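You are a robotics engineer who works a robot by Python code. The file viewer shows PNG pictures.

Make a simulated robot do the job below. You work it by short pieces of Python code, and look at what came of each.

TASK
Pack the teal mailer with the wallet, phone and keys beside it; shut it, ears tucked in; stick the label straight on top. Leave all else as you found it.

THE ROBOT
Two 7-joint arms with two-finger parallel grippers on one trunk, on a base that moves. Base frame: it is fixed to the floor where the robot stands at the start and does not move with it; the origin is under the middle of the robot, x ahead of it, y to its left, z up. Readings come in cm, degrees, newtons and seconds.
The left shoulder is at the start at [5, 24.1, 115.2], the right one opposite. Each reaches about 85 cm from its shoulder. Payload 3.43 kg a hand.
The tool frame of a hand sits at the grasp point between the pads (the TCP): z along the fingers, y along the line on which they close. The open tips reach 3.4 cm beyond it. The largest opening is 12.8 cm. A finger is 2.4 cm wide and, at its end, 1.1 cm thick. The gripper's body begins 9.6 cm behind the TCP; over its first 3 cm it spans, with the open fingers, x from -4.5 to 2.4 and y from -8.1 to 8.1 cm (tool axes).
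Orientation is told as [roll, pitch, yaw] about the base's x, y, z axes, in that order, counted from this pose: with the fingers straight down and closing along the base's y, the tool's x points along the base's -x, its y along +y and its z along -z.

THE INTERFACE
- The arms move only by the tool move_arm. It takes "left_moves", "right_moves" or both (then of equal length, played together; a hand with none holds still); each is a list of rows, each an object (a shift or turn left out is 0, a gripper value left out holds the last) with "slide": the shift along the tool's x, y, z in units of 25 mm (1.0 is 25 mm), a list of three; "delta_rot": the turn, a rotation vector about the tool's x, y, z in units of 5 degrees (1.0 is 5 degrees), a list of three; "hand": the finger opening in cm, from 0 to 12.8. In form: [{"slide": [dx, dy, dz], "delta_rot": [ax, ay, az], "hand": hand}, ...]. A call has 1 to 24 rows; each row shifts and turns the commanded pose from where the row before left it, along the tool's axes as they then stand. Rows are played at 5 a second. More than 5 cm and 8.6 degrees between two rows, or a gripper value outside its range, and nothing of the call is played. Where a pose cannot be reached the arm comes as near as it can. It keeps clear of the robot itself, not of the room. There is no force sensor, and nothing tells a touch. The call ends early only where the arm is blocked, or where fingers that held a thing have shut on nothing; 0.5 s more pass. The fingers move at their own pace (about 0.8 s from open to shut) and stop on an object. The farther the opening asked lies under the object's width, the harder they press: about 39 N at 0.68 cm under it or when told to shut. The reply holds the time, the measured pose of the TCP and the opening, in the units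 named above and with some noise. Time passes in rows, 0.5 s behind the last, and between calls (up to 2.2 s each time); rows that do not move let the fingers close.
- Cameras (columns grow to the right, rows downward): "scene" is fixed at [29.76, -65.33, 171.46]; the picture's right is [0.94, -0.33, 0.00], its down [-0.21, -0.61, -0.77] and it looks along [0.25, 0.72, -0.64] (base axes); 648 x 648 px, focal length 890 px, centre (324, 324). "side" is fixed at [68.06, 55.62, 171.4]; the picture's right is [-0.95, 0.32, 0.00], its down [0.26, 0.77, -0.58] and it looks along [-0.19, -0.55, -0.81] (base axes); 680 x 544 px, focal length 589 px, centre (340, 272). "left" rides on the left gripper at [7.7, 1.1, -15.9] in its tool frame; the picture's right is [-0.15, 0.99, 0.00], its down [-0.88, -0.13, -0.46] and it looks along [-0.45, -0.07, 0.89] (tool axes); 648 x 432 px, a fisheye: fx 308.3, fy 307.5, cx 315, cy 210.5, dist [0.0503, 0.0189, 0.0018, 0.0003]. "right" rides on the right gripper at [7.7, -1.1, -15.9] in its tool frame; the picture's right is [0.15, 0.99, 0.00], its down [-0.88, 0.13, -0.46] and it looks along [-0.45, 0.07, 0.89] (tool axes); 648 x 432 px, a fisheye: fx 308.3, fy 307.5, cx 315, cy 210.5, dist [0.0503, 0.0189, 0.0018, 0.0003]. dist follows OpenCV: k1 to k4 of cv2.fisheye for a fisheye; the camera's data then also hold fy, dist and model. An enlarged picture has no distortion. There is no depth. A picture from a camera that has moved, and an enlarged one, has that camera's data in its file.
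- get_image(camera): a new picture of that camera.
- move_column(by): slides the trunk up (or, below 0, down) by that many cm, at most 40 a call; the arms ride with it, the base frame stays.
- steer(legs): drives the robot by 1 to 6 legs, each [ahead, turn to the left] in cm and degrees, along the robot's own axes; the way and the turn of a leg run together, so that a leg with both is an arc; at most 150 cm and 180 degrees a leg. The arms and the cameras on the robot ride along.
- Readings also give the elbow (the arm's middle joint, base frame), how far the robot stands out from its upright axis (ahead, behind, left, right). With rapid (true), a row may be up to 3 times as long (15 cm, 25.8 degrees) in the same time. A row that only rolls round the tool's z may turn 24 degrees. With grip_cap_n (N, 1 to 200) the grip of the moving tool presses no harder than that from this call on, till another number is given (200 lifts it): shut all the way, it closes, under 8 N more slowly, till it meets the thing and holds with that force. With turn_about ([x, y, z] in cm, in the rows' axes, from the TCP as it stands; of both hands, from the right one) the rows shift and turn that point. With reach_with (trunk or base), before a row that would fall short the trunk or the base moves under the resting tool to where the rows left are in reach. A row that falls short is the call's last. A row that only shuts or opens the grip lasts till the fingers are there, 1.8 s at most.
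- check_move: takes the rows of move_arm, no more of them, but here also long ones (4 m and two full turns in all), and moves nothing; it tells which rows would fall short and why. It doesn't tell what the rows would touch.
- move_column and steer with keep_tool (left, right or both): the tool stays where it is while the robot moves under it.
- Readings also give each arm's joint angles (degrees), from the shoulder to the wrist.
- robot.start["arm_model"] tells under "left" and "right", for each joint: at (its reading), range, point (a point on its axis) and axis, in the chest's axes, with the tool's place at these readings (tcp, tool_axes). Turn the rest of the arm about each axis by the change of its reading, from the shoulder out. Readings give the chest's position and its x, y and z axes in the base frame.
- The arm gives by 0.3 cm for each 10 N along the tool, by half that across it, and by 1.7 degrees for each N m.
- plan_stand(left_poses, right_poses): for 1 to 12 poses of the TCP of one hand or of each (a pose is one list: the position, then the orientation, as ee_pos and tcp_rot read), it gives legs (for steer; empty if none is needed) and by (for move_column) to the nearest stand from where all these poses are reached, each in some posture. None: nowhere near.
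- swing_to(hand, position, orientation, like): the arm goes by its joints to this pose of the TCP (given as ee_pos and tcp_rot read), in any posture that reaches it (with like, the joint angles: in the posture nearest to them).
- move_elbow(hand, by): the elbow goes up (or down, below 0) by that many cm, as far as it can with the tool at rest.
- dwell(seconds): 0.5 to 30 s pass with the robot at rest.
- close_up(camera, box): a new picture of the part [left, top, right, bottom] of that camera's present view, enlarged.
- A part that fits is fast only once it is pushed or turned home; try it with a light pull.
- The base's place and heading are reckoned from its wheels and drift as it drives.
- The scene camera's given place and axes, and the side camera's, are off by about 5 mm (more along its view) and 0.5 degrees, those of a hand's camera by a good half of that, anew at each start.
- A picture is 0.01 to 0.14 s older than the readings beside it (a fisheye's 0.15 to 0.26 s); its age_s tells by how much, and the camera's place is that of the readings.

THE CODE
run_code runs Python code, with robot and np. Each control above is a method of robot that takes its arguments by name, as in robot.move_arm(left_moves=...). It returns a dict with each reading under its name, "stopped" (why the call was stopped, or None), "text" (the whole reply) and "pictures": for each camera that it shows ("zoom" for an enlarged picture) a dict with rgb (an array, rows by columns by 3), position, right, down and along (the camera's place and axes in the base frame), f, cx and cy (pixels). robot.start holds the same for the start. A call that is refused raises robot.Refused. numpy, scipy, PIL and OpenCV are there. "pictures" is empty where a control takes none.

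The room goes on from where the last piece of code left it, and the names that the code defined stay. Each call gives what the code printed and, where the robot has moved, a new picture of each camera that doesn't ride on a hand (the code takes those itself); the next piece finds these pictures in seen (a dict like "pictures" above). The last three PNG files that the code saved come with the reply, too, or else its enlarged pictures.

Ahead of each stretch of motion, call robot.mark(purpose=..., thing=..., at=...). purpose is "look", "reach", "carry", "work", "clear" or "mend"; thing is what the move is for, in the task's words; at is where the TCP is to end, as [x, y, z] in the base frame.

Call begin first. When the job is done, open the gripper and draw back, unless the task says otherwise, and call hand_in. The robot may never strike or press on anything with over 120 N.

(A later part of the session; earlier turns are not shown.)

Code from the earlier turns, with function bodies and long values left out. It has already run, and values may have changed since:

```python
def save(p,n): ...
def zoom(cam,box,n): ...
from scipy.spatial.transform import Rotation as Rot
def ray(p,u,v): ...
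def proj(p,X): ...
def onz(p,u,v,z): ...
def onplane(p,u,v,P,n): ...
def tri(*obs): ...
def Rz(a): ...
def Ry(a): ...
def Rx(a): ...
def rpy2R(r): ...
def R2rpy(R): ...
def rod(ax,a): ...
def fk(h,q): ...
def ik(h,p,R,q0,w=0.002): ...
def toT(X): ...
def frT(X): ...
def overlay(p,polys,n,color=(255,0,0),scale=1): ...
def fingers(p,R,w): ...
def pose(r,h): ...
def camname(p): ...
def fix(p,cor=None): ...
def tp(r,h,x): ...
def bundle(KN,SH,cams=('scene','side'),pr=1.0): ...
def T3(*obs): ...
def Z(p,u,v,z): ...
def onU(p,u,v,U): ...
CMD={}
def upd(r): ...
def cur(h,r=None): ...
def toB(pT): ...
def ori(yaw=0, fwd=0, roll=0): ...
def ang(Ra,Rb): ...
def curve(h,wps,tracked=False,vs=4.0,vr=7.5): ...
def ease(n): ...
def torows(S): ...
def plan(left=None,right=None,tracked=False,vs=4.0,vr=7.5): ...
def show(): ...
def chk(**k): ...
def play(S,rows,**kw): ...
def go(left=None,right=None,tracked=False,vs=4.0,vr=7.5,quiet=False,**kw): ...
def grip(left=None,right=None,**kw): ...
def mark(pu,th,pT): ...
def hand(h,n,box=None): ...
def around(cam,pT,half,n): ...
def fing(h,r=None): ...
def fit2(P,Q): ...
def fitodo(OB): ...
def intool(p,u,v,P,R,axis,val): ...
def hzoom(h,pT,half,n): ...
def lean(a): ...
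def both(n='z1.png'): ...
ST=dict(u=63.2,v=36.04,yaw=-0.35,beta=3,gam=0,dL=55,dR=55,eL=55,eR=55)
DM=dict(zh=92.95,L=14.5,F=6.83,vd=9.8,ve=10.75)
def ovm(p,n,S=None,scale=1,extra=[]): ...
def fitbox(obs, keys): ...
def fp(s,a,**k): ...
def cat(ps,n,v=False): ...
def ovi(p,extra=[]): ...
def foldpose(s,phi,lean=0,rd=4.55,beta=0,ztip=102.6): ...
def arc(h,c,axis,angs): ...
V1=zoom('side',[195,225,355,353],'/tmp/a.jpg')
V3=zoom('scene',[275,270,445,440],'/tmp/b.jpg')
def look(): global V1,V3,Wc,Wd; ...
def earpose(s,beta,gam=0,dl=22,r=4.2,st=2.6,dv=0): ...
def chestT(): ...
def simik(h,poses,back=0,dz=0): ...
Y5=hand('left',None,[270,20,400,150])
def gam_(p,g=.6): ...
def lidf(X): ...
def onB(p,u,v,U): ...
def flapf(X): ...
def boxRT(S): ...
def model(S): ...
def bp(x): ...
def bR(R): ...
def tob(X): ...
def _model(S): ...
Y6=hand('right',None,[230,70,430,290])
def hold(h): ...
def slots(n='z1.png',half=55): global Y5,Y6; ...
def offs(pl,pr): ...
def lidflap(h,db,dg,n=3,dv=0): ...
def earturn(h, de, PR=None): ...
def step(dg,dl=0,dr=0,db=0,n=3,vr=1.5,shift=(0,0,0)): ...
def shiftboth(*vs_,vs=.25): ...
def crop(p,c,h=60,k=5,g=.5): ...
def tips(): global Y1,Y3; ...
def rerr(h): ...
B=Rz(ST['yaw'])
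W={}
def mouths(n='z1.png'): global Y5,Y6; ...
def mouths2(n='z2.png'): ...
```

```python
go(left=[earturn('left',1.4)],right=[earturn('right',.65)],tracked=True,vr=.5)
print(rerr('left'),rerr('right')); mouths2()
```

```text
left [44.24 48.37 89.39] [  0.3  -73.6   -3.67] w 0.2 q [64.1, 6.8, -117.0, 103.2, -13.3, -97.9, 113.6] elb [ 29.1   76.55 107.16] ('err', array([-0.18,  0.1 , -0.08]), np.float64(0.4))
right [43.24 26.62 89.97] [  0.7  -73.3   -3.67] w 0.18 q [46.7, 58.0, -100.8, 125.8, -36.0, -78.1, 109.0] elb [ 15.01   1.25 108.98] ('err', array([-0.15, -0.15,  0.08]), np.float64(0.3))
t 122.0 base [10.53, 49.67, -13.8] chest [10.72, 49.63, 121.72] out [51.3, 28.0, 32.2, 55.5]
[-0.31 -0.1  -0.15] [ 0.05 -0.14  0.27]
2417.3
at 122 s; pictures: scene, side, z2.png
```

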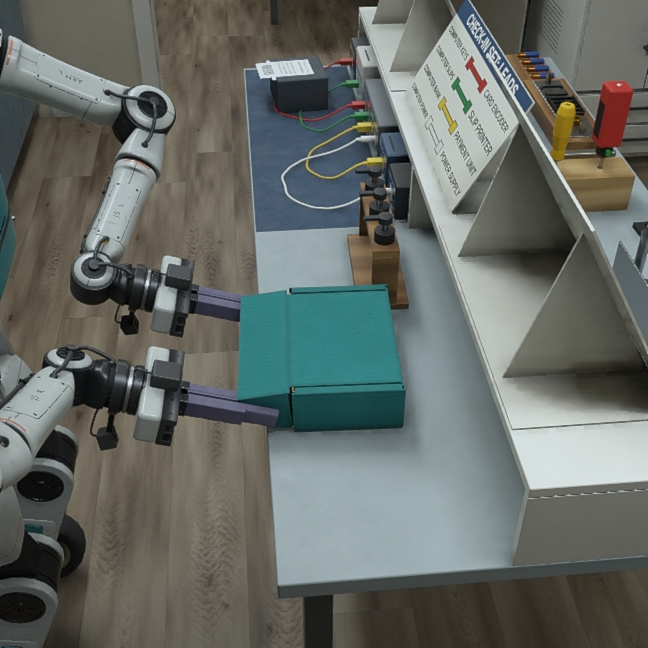

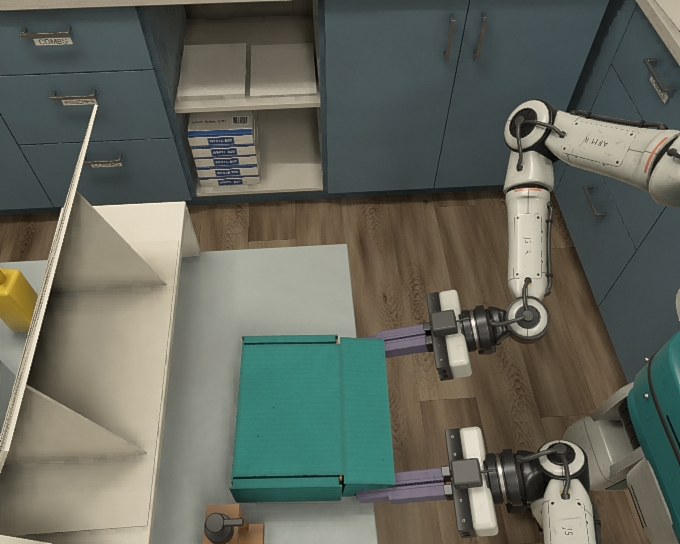

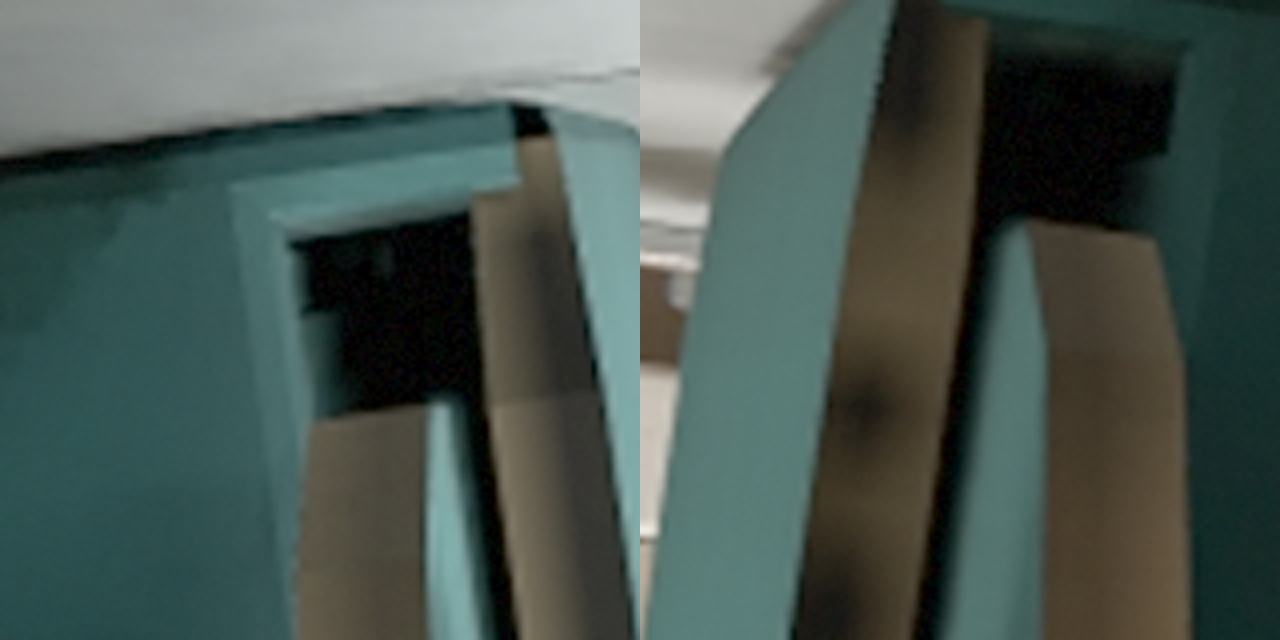

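```python
mark('work',"mailer's ears into their slots",lidflap('left',0,19)[-1][0])
step(9.0,n=4,vr=1.8,shift=(.25,0,-.12)); ST['u']+=.15
print(rerr('left'),rerr('right')); look(); tips()
```

```text
left [45.12 48.3  88.61] [  1.4  -83.    -4.47] w 0.19 q [61.0, 4.3, -121.4, 95.2, -22.9, -99.5, 118.0] elb [ 27.87  75.43 105.67] ('err', array([-0.14,  0.08,  0.06]), np.float64(0.6))
right [44.05 26.62 89.12] [  0.5  -82.5   -3.57] w 0.18 q [44.1, 54.1, -103.6, 117.8, -48.7, -81.4, 116.1] elb [ 15.12   2.23 107.11] ('err', array([-0.1 , -0.1 ,  0.13]), np.float64(0.4))
t 123.4 base [10.53, 49.67, -13.8] chest [10.7, 49.6, 121.73] out [52.0, 28.0, 30.7, 54.5]
[-0.21 -0.5   0.09] [-0.08 -0.34  0.17]
at 123 s; pictures: scene, side, z2.png, z3.png, z1.png
```

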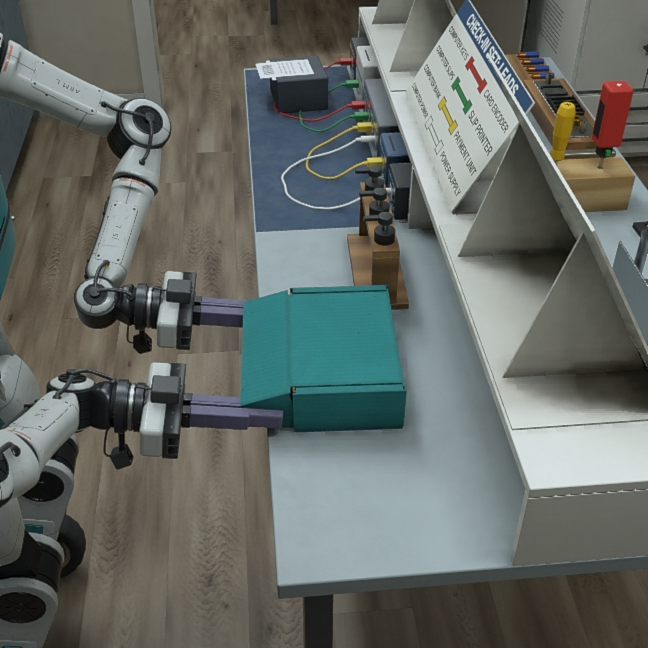

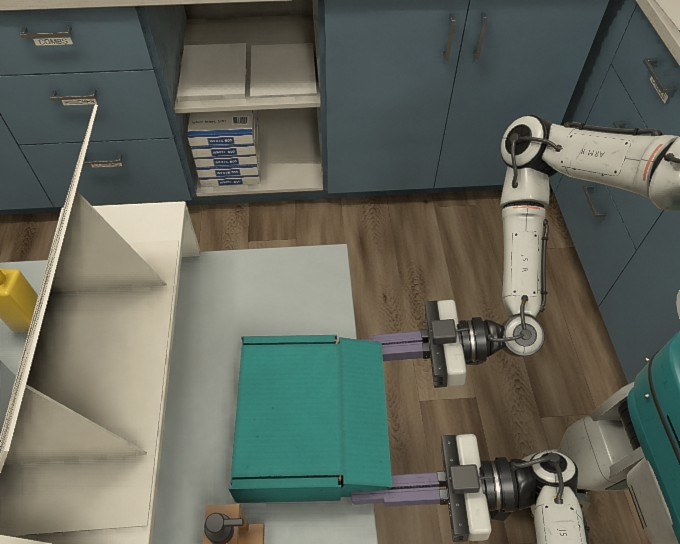

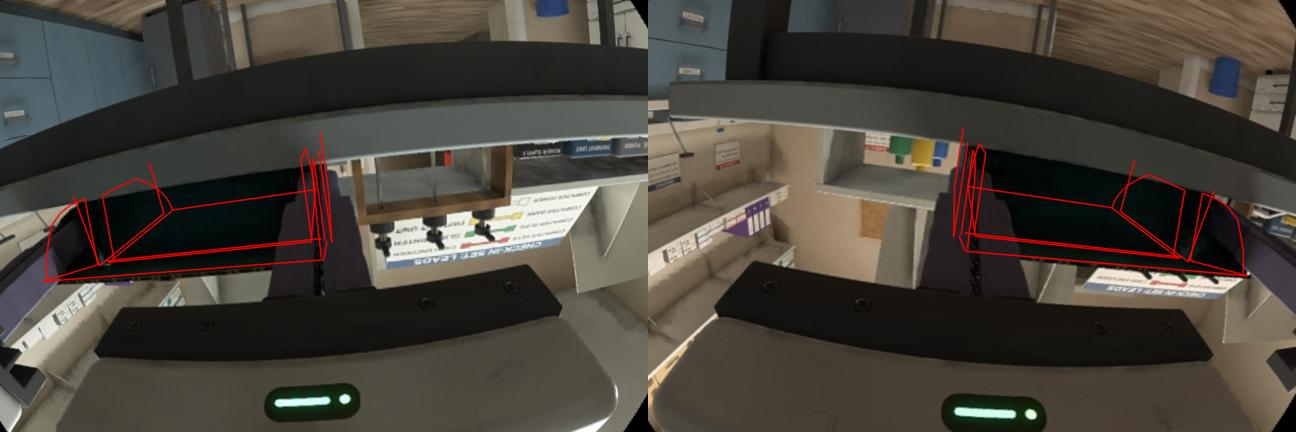

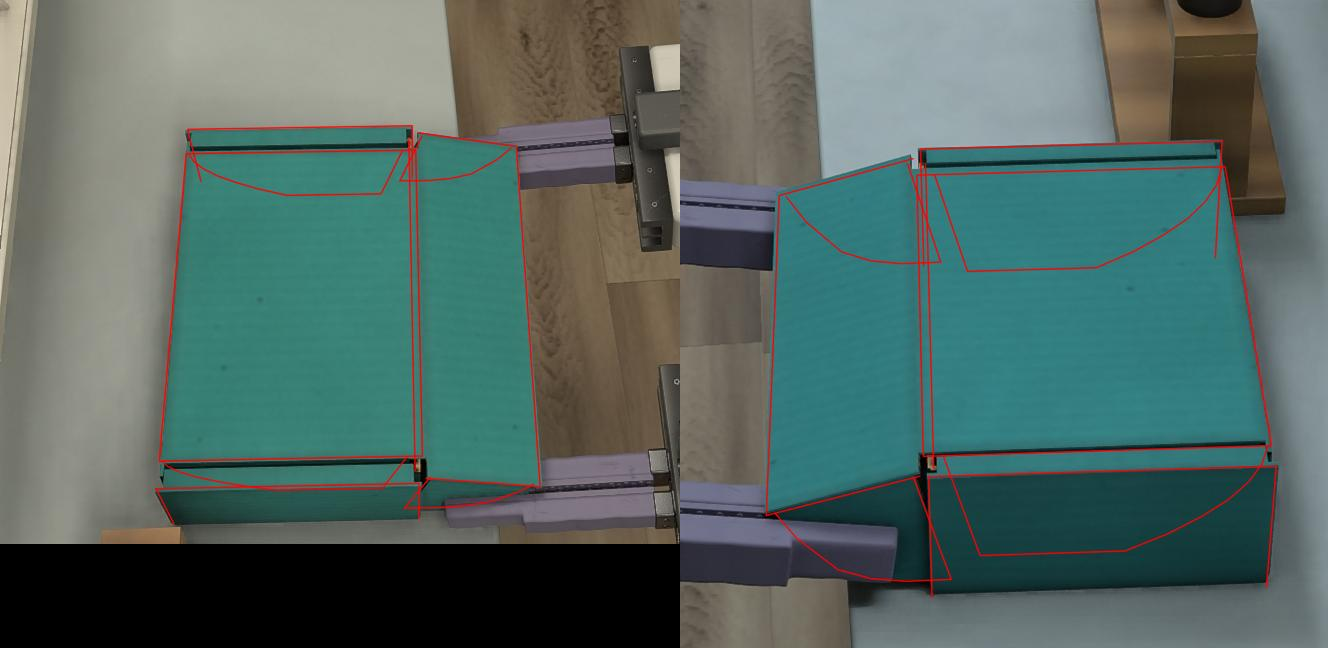

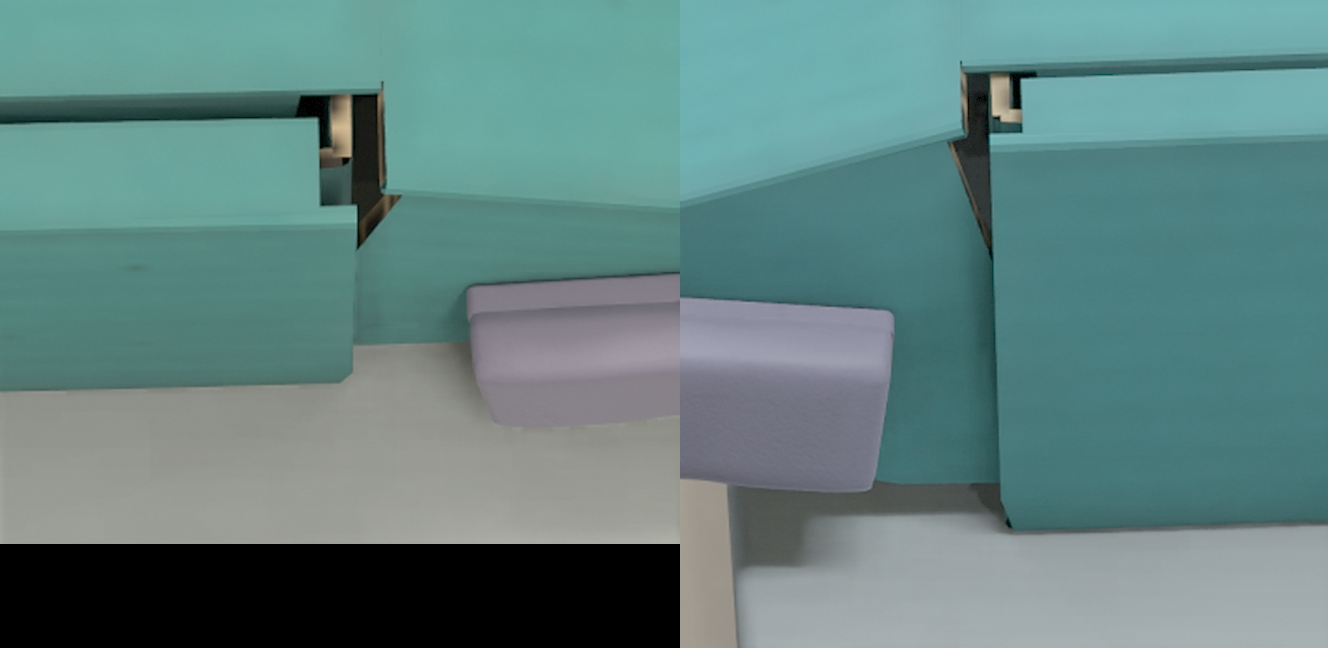

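```python
step(11.5,n=4,vr=2.5,shift=(.25,0,0)); ST['u']+=.15
print(rerr('left'),rerr('right')); look(); tips()
for h in('left','right'):
    p,R=cur(h); print(h,tob(p+R@[1.2,0,3.4]),tob(p+R@[-1.2,0,3.4]))
print([tob(x) for x in model(ST)['fo']])
```

```text
left [46.38 48.21 87.68] [178.6  -85.8  178.23] w 0.2 q [52.5, 3.6, -119.3, 82.6, -39.6, -97.6, 119.4] elb [ 25.55  74.76 102.1 ] ('err', array([-0.07,  0.05, -0.02]), np.float64(0.3))
right [45.14 26.51 88.41] [ 176.8   -86.2  -179.77] w 0.18 q [40.8, 48.6, -104.4, 105.6, -61.2, -85.7, 124.2] elb [ 15.96   4.32 104.8 ] ('err', array([-0.13, -0.15,  0.25]), np.float64(0.3))
t 125.4 base [10.53, 49.66, -13.8] chest [10.69, 49.59, 121.72] out [53.2, 28.0, 30.9, 52.8]
[-0.25 -0.2  -0.07] [ 0.08 -0.13  0.26]
left [-14.78  10.85  86.73] [-14.96  10.85  89.12]
right [-14.79 -10.88  87.43] [-14.95 -10.89  89.83]
[array([-14.71,  10.85,  92.84]), array([-20.63,  10.85,  89.6 ]), array([-20.63, -10.85,  89.6 ]), array([-14.71, -10.85,  92.84])]
at 125 s; pictures: scene, side, z2.png, z3.png, z1.png
```

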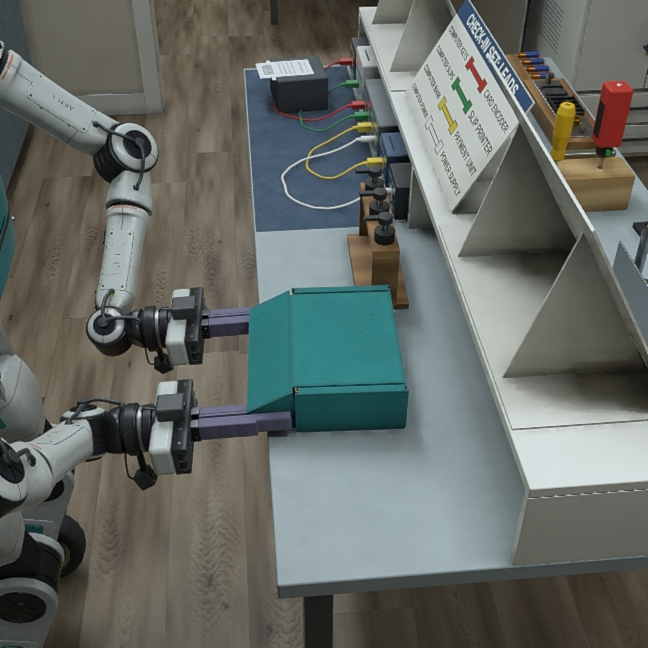

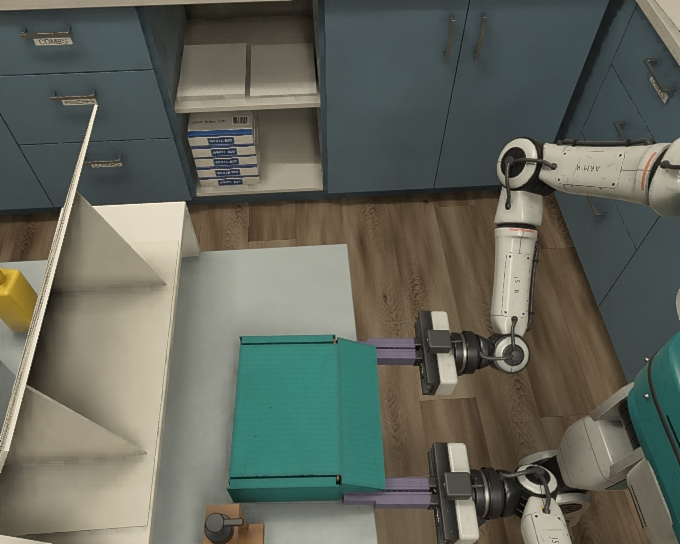

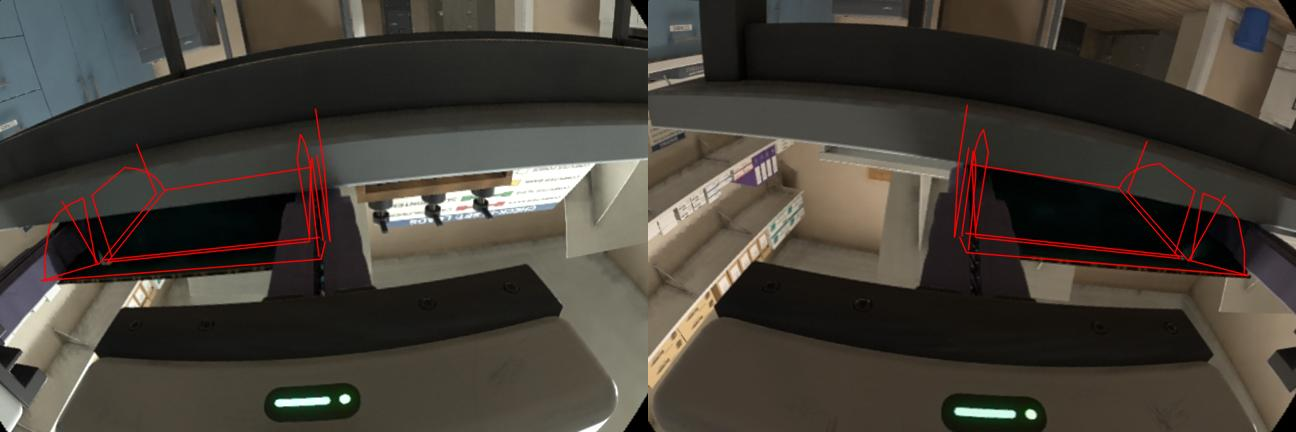

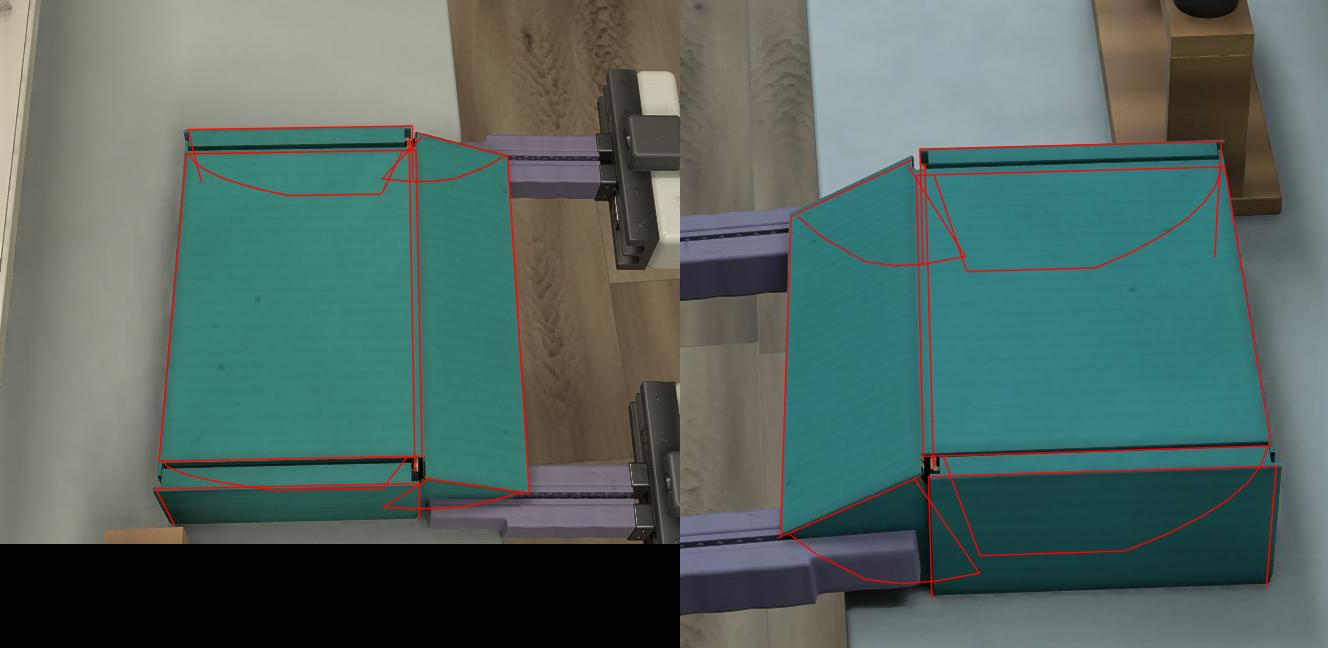

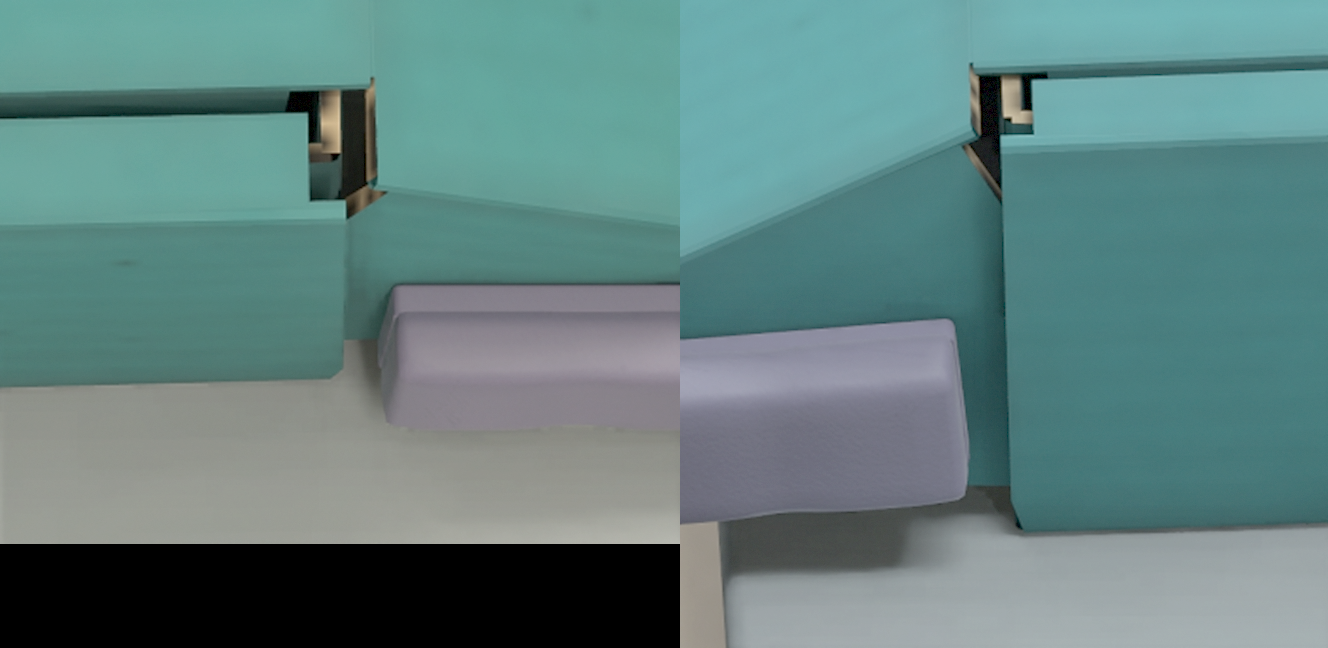

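```python
ST['u']+=.08
def pushpose(gam,s=5.3,v=4.5,fwd=90,yaw=0,off=0,dz=0):
    g=np.radians(gam); Pc=np.array([-DM['L'],v,92.9+dz])+s*np.array([-np.cos(g),0,-np.sin(g)])+(.135+off)*np.array([-np.sin(g),0,np.cos(g)])
    R=ori(yaw,fwd); return bp(Pc-R@[1.2,0,3.4]),bR(R)
R90=bR(ori(0,90))
wl=[(bp([-22,10.85,87.8]),bR(ori(0,92))),(bp([-24.9,10.85,88.0]),R90),(bp([-25.0,9.5,90.6]),R90),(bp([-24.3,6,92.3]),R90),pushpose(28.6,off=.7),pushpose(28.6,off=0)]
chk(left=wl,tracked=True); simik('left',wl)
```

```text
6 rows: every row is in reach
left [42.7 48.4 87.8] e0.00 [  51.    5. -120.   90.  -40. -102.  117.] elb [ 29.  25. -20.] wr [ 23.  -1. -35.]
left [39.8 48.6 88. ] e0.00 [  50.    5. -121.   95.  -40. -106.  114.] elb [ 28.  25. -21.] wr [ 20.  -0. -34.]
left [39.7 47.3 90.6] e0.00 [  52.    4. -119.   98.  -39. -108.  110.] elb [ 29.  25. -20.] wr [ 19.  -2. -31.]
left [40.2 43.7 92.3] e0.00 [  53.   -1. -116.   95.  -36. -107.  107.] elb [ 29.  22. -20.] wr [ 20.  -5. -29.]
left [41.4 42.2 92.3] e0.00 [  53.   -4. -115.   91.  -35. -105.  108.] elb [ 29.  20. -19.] wr [ 21.  -7. -29.]
left [41.7 42.1 91.7] e0.00 [  52.   -4. -115.   89.  -35. -104.  109.] elb [ 29.  20. -20.] wr [ 21.  -7. -30.]
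at 125 s; pictures: scene, side
```

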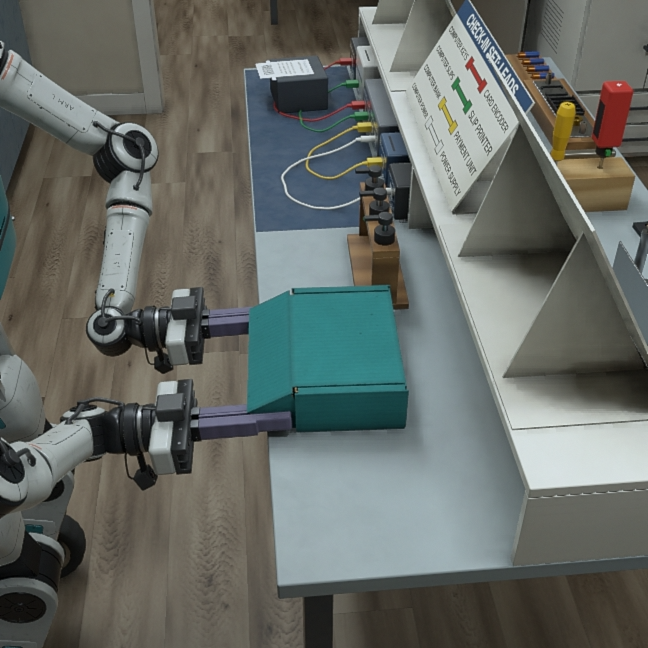

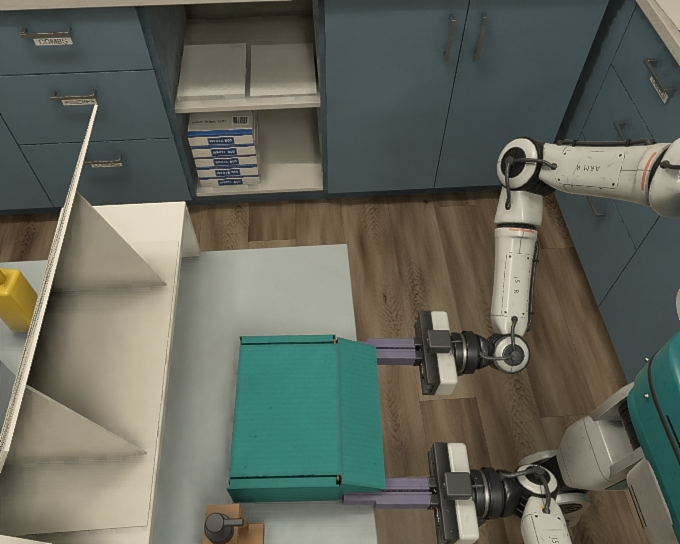

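```python
mark('clear',"mailer's left ear",wl[1][0])
grip(left=1.7)
go(left=wl[:2],tracked=True,vs=1.6); print(rerr('right')); look(); tips()
```

```text
grip 1.71 0.22 None
left [39.78 48.6  87.89] [-156.3   -89.6   152.93] w 1.71 q [42.6, 9.1, -112.5, 94.5, -49.3, -100.0, 108.3] elb [21.81 77.33 98.58] ('err', array([-0.05, -0.  , -0.11]), np.float64(0.4))
right [45.16 26.53 88.41] [ 176.1   -86.4  -179.17] w 0.19 q [40.8, 48.5, -104.4, 105.5, -61.1, -85.7, 124.2] elb [ 16.4    4.11 104.91] ('err', array([-0.1 , -0.13,  0.25]), np.float64(0.2))
t 128.5 base [10.53, 49.67, -13.8] chest [10.55, 49.64, 121.76] out [51.8, 28.0, 33.2, 52.8]
[0.11 0.07 0.16]
at 129 s; pictures: scene, side, z2.png, z3.png, z1.png
```

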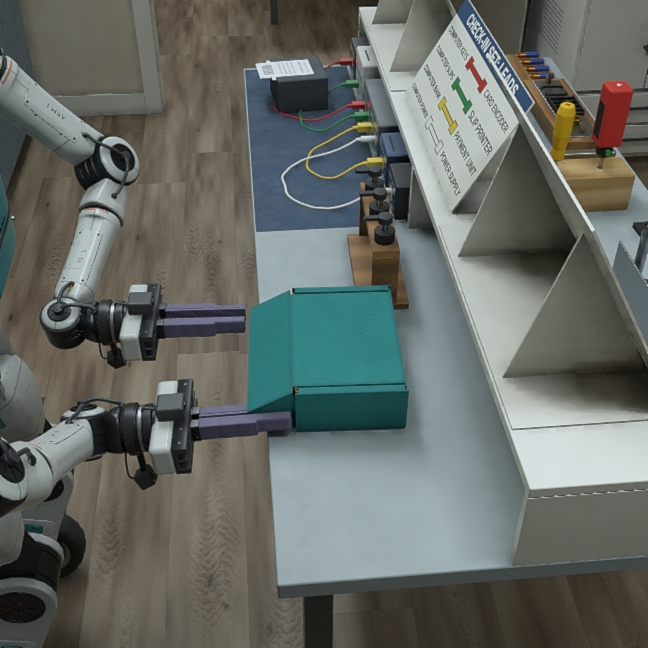

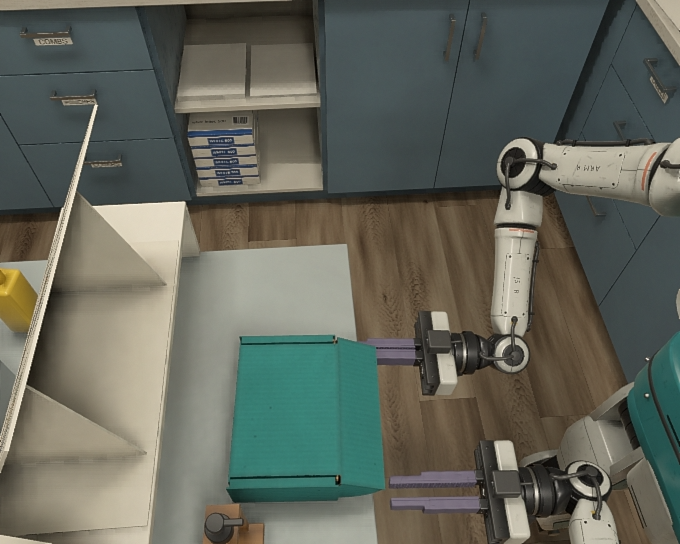

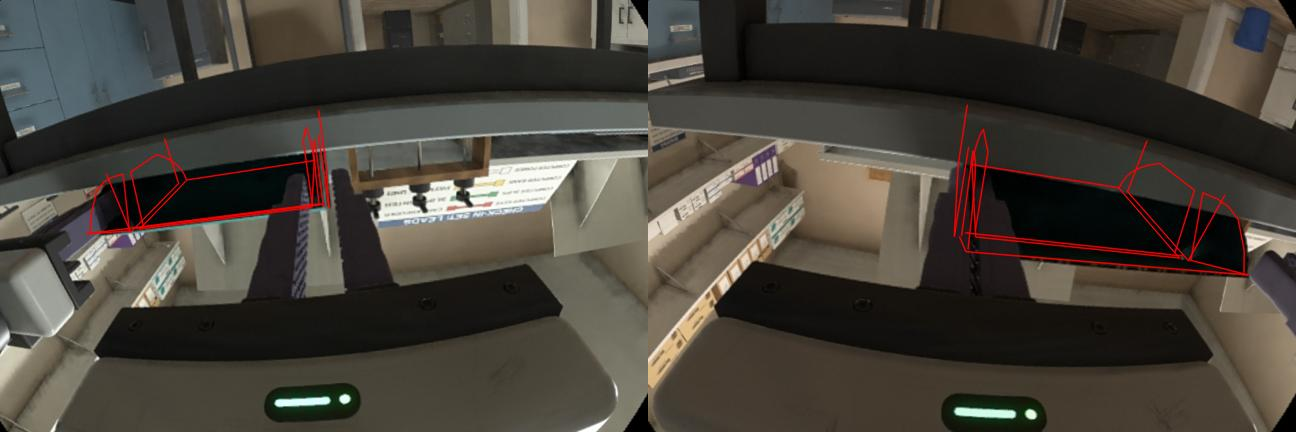

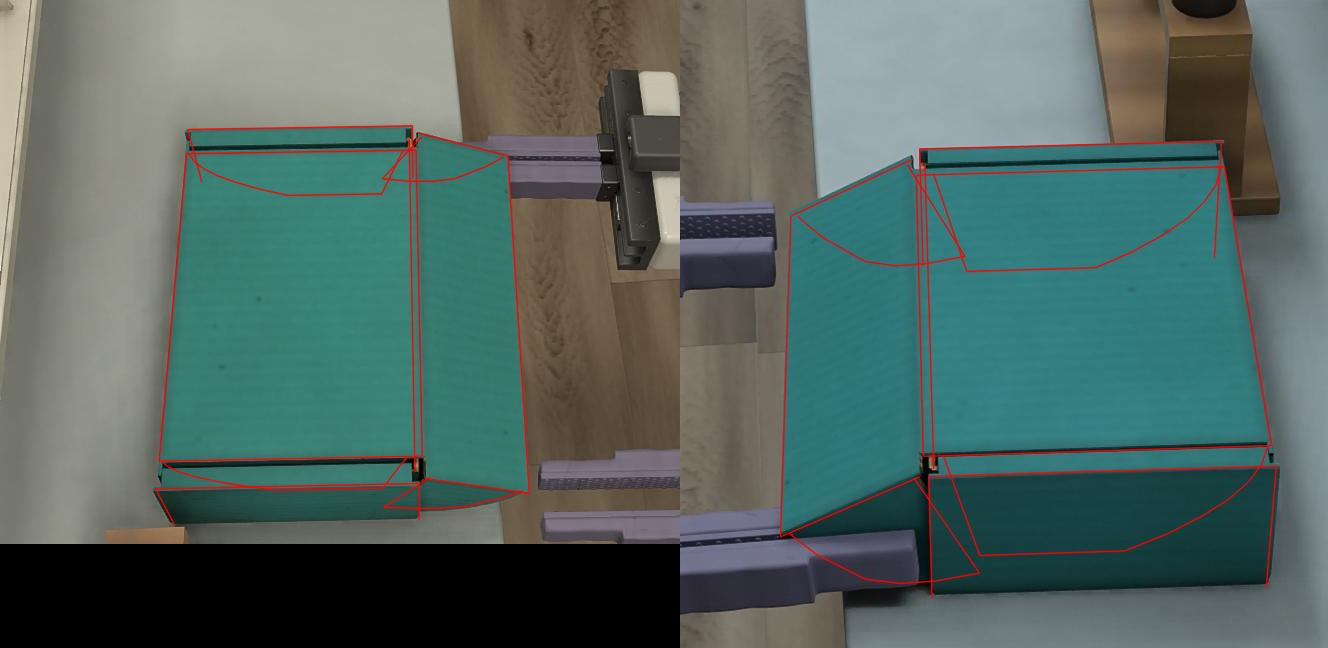

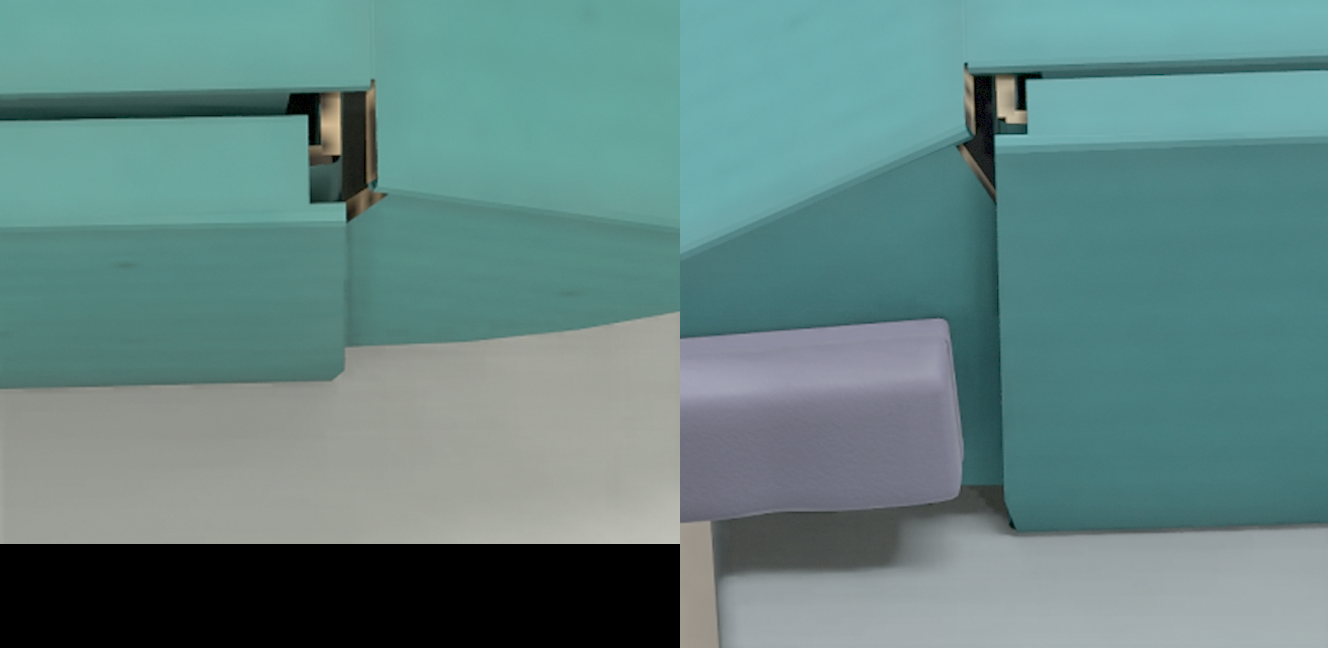

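```python
wl=[(bp([-25.0,9.5,90.6]),R90),(bp([-24.3,5.6,92.3]),R90),pushpose(28.6,v=4,off=.7),pushpose(28.6,v=4,off=-.05)]
mark('reach',"mailer's front flap",wl[-1][0])
go(left=wl,tracked=True,vs=1.6); look()
cat([np.vstack([ovi(V1,fing('left')),np.zeros((104,680,3))]),ovi(V3,fing('left'))],'z3.png')
p,R=cur('left'); print(flapf(p+R@[1.2,0,3.4]))
Rh=bR(ori(20,25)); Ph=bp([-8.5,-2.5,93.1])-Rh@[1.2,0,3.4]
wr=[(bp([-22,-10.85,87.95]),bR(ori(0,91))),(bp([-24.9,-11.1,87.9]),R90),(bp([-25.0,-13,91]),bR(ori(5,82))),(bp([-21,-13.5,98]),bR(ori(14,58))),(bp([-13,-7,100]),bR(ori(20,33))),(Ph+[0,0,1.5],Rh),(Ph,Rh)]
chk(right=wr,tracked=True); simik('right',wr)
```

```text
left [41.44 41.53 91.7 ] [-162.3   -89.5   158.83] w 1.71 q [42.2, -1.2, -104.7, 88.2, -47.7, -96.6, 100.5] elb [22.06 71.74 98.33] ('err', array([-0.25, -0.1 ,  0.06]), np.float64(0.5))
right [45.17 26.55 88.41] [ 176.1   -86.3  -179.17] w 0.19 q [40.8, 48.5, -104.3, 105.5, -61.1, -85.8, 124.2] elb [ 16.2    4.51 104.68] ('err', array([-0.09, -0.11,  0.25]), np.float64(0.2))
t 130.5 base [10.53, 49.67, -13.8] chest [10.71, 49.69, 121.6] out [51.8, 28.0, 29.4, 52.8]
[0.35 3.87 5.43]
13 rows: every row is in reach
right [41.5 26.8 88. ] e0.00 [  38.   50. -106.  111.  -62.  -89.  121.] elb [ 18. -47. -17.] wr [ 21. -22. -34.]
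right [38.6 26.7 87.9] e0.00 [  36.   52. -108.  115.  -64.  -92.  120.] elb [ 17. -47. -17.] wr [ 18. -22. -34.]
right [38.4 24.8 91. ] e0.00 [  42.   65. -108.  128.  -58.  -79.  118.] elb [ 14. -51. -11.] wr [ 18. -26. -27.]
right [42.3 24.1 98. ] e0.00 [ 67.  82. -95. 141.   5. -50.  82.] elb [ 11. -55.  -3.] wr [ 26. -30. -11.]
right [ 50.7  30.1 100. ] e0.00 [ 84.  56. -86. 114.  63. -67.  47.] elb [ 24. -49.  -2.] wr [ 42. -24.  -2.]
right [55.1 34.2 98.2] e0.00 [ 85.  40. -86.  95.  70. -71.  41.] elb [ 30. -43.  -2.] wr [ 49. -19.  -2.]
right [55.1 34.2 96.7] e0.00 [ 83.  40. -87.  95.  68. -70.  41.] elb [ 30. -43.  -3.] wr [ 49. -19.  -4.]
at 131 s; pictures: scene, side, z2.png, z3.png
```

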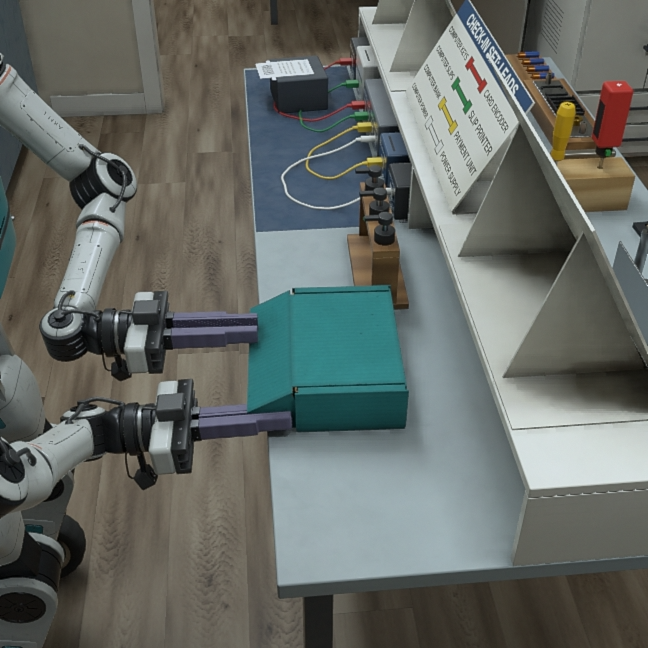

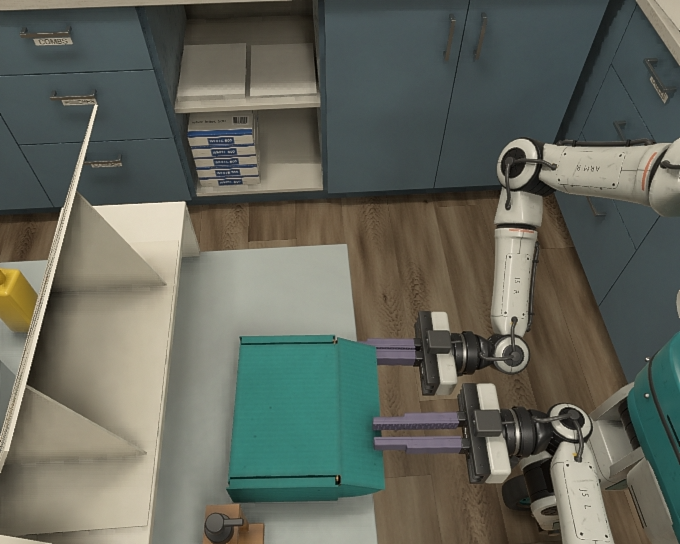

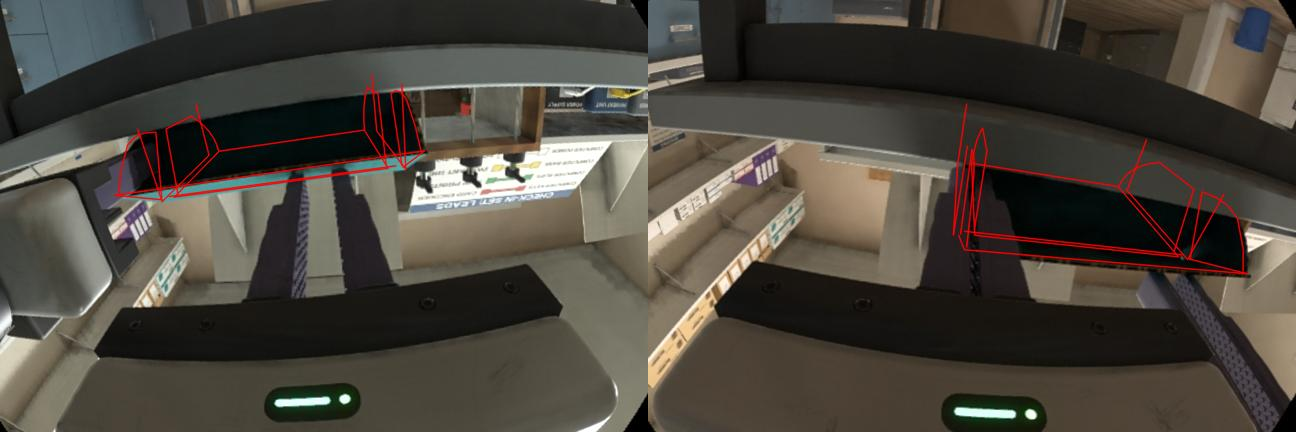

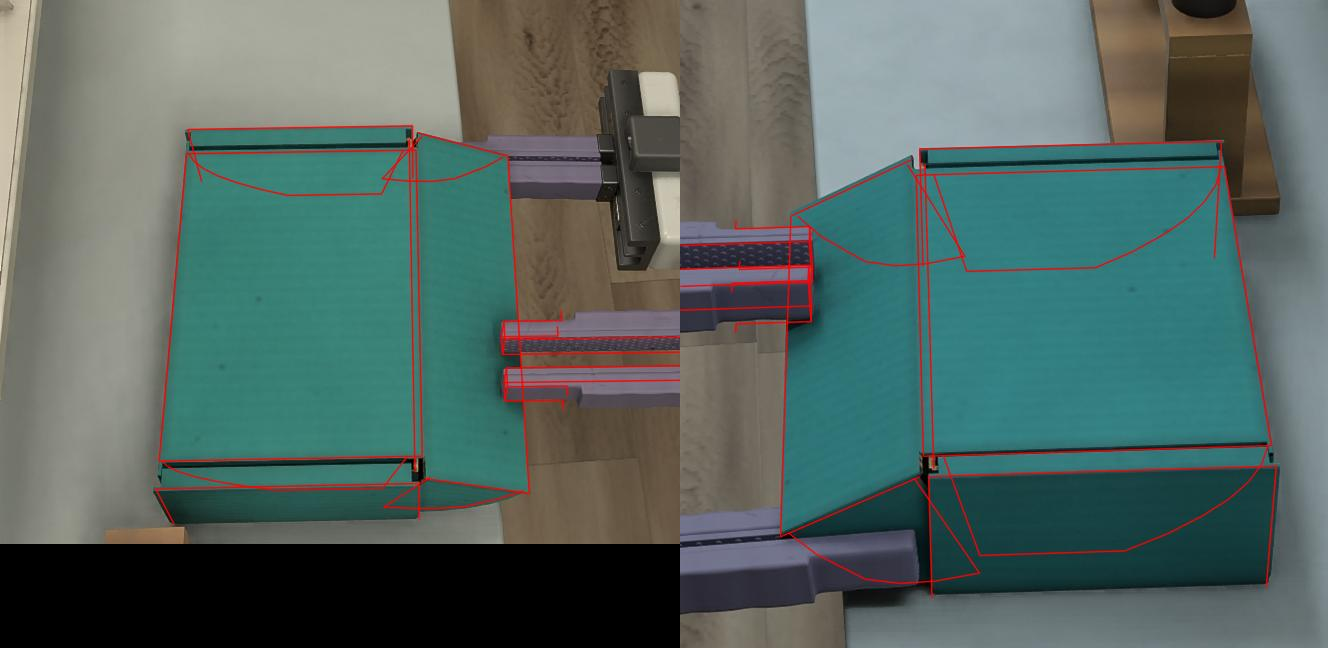

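```python
mark('clear',"mailer's right ear",bp([-24.9,-11.1,87.7]))
go(left=[pushpose(28.6,v=4,off=-.35)],tracked=True,quiet=True)
grip(right=1.7); show(); look(); tips()
```

```text
grip 1.71 1.7 None
left [41.67 41.42 91.69] [-161.2   -89.2   157.83] w 1.71 q [42.1, -1.3, -104.8, 87.7, -47.9, -96.4, 100.9] elb [21.87 71.76 98.17] ('err', array([-0.17, -0.2 ,  0.31]), np.float64(0.8))
right [45.11 26.59 88.31] [ 175.6   -86.6  -178.47] w 1.7 q [40.8, 48.4, -104.3, 105.4, -60.8, -85.6, 124.2] elb [ 16.08   4.1  104.85] ('err', array([-0.15, -0.07,  0.15]), np.float64(0.5))
t 132.3 base [10.53, 49.67, -13.8] chest [10.72, 49.7, 121.6] out [51.9, 28.0, 29.4, 52.7]
at 132 s; pictures: scene, side, z2.png, z3.png, z1.png
```

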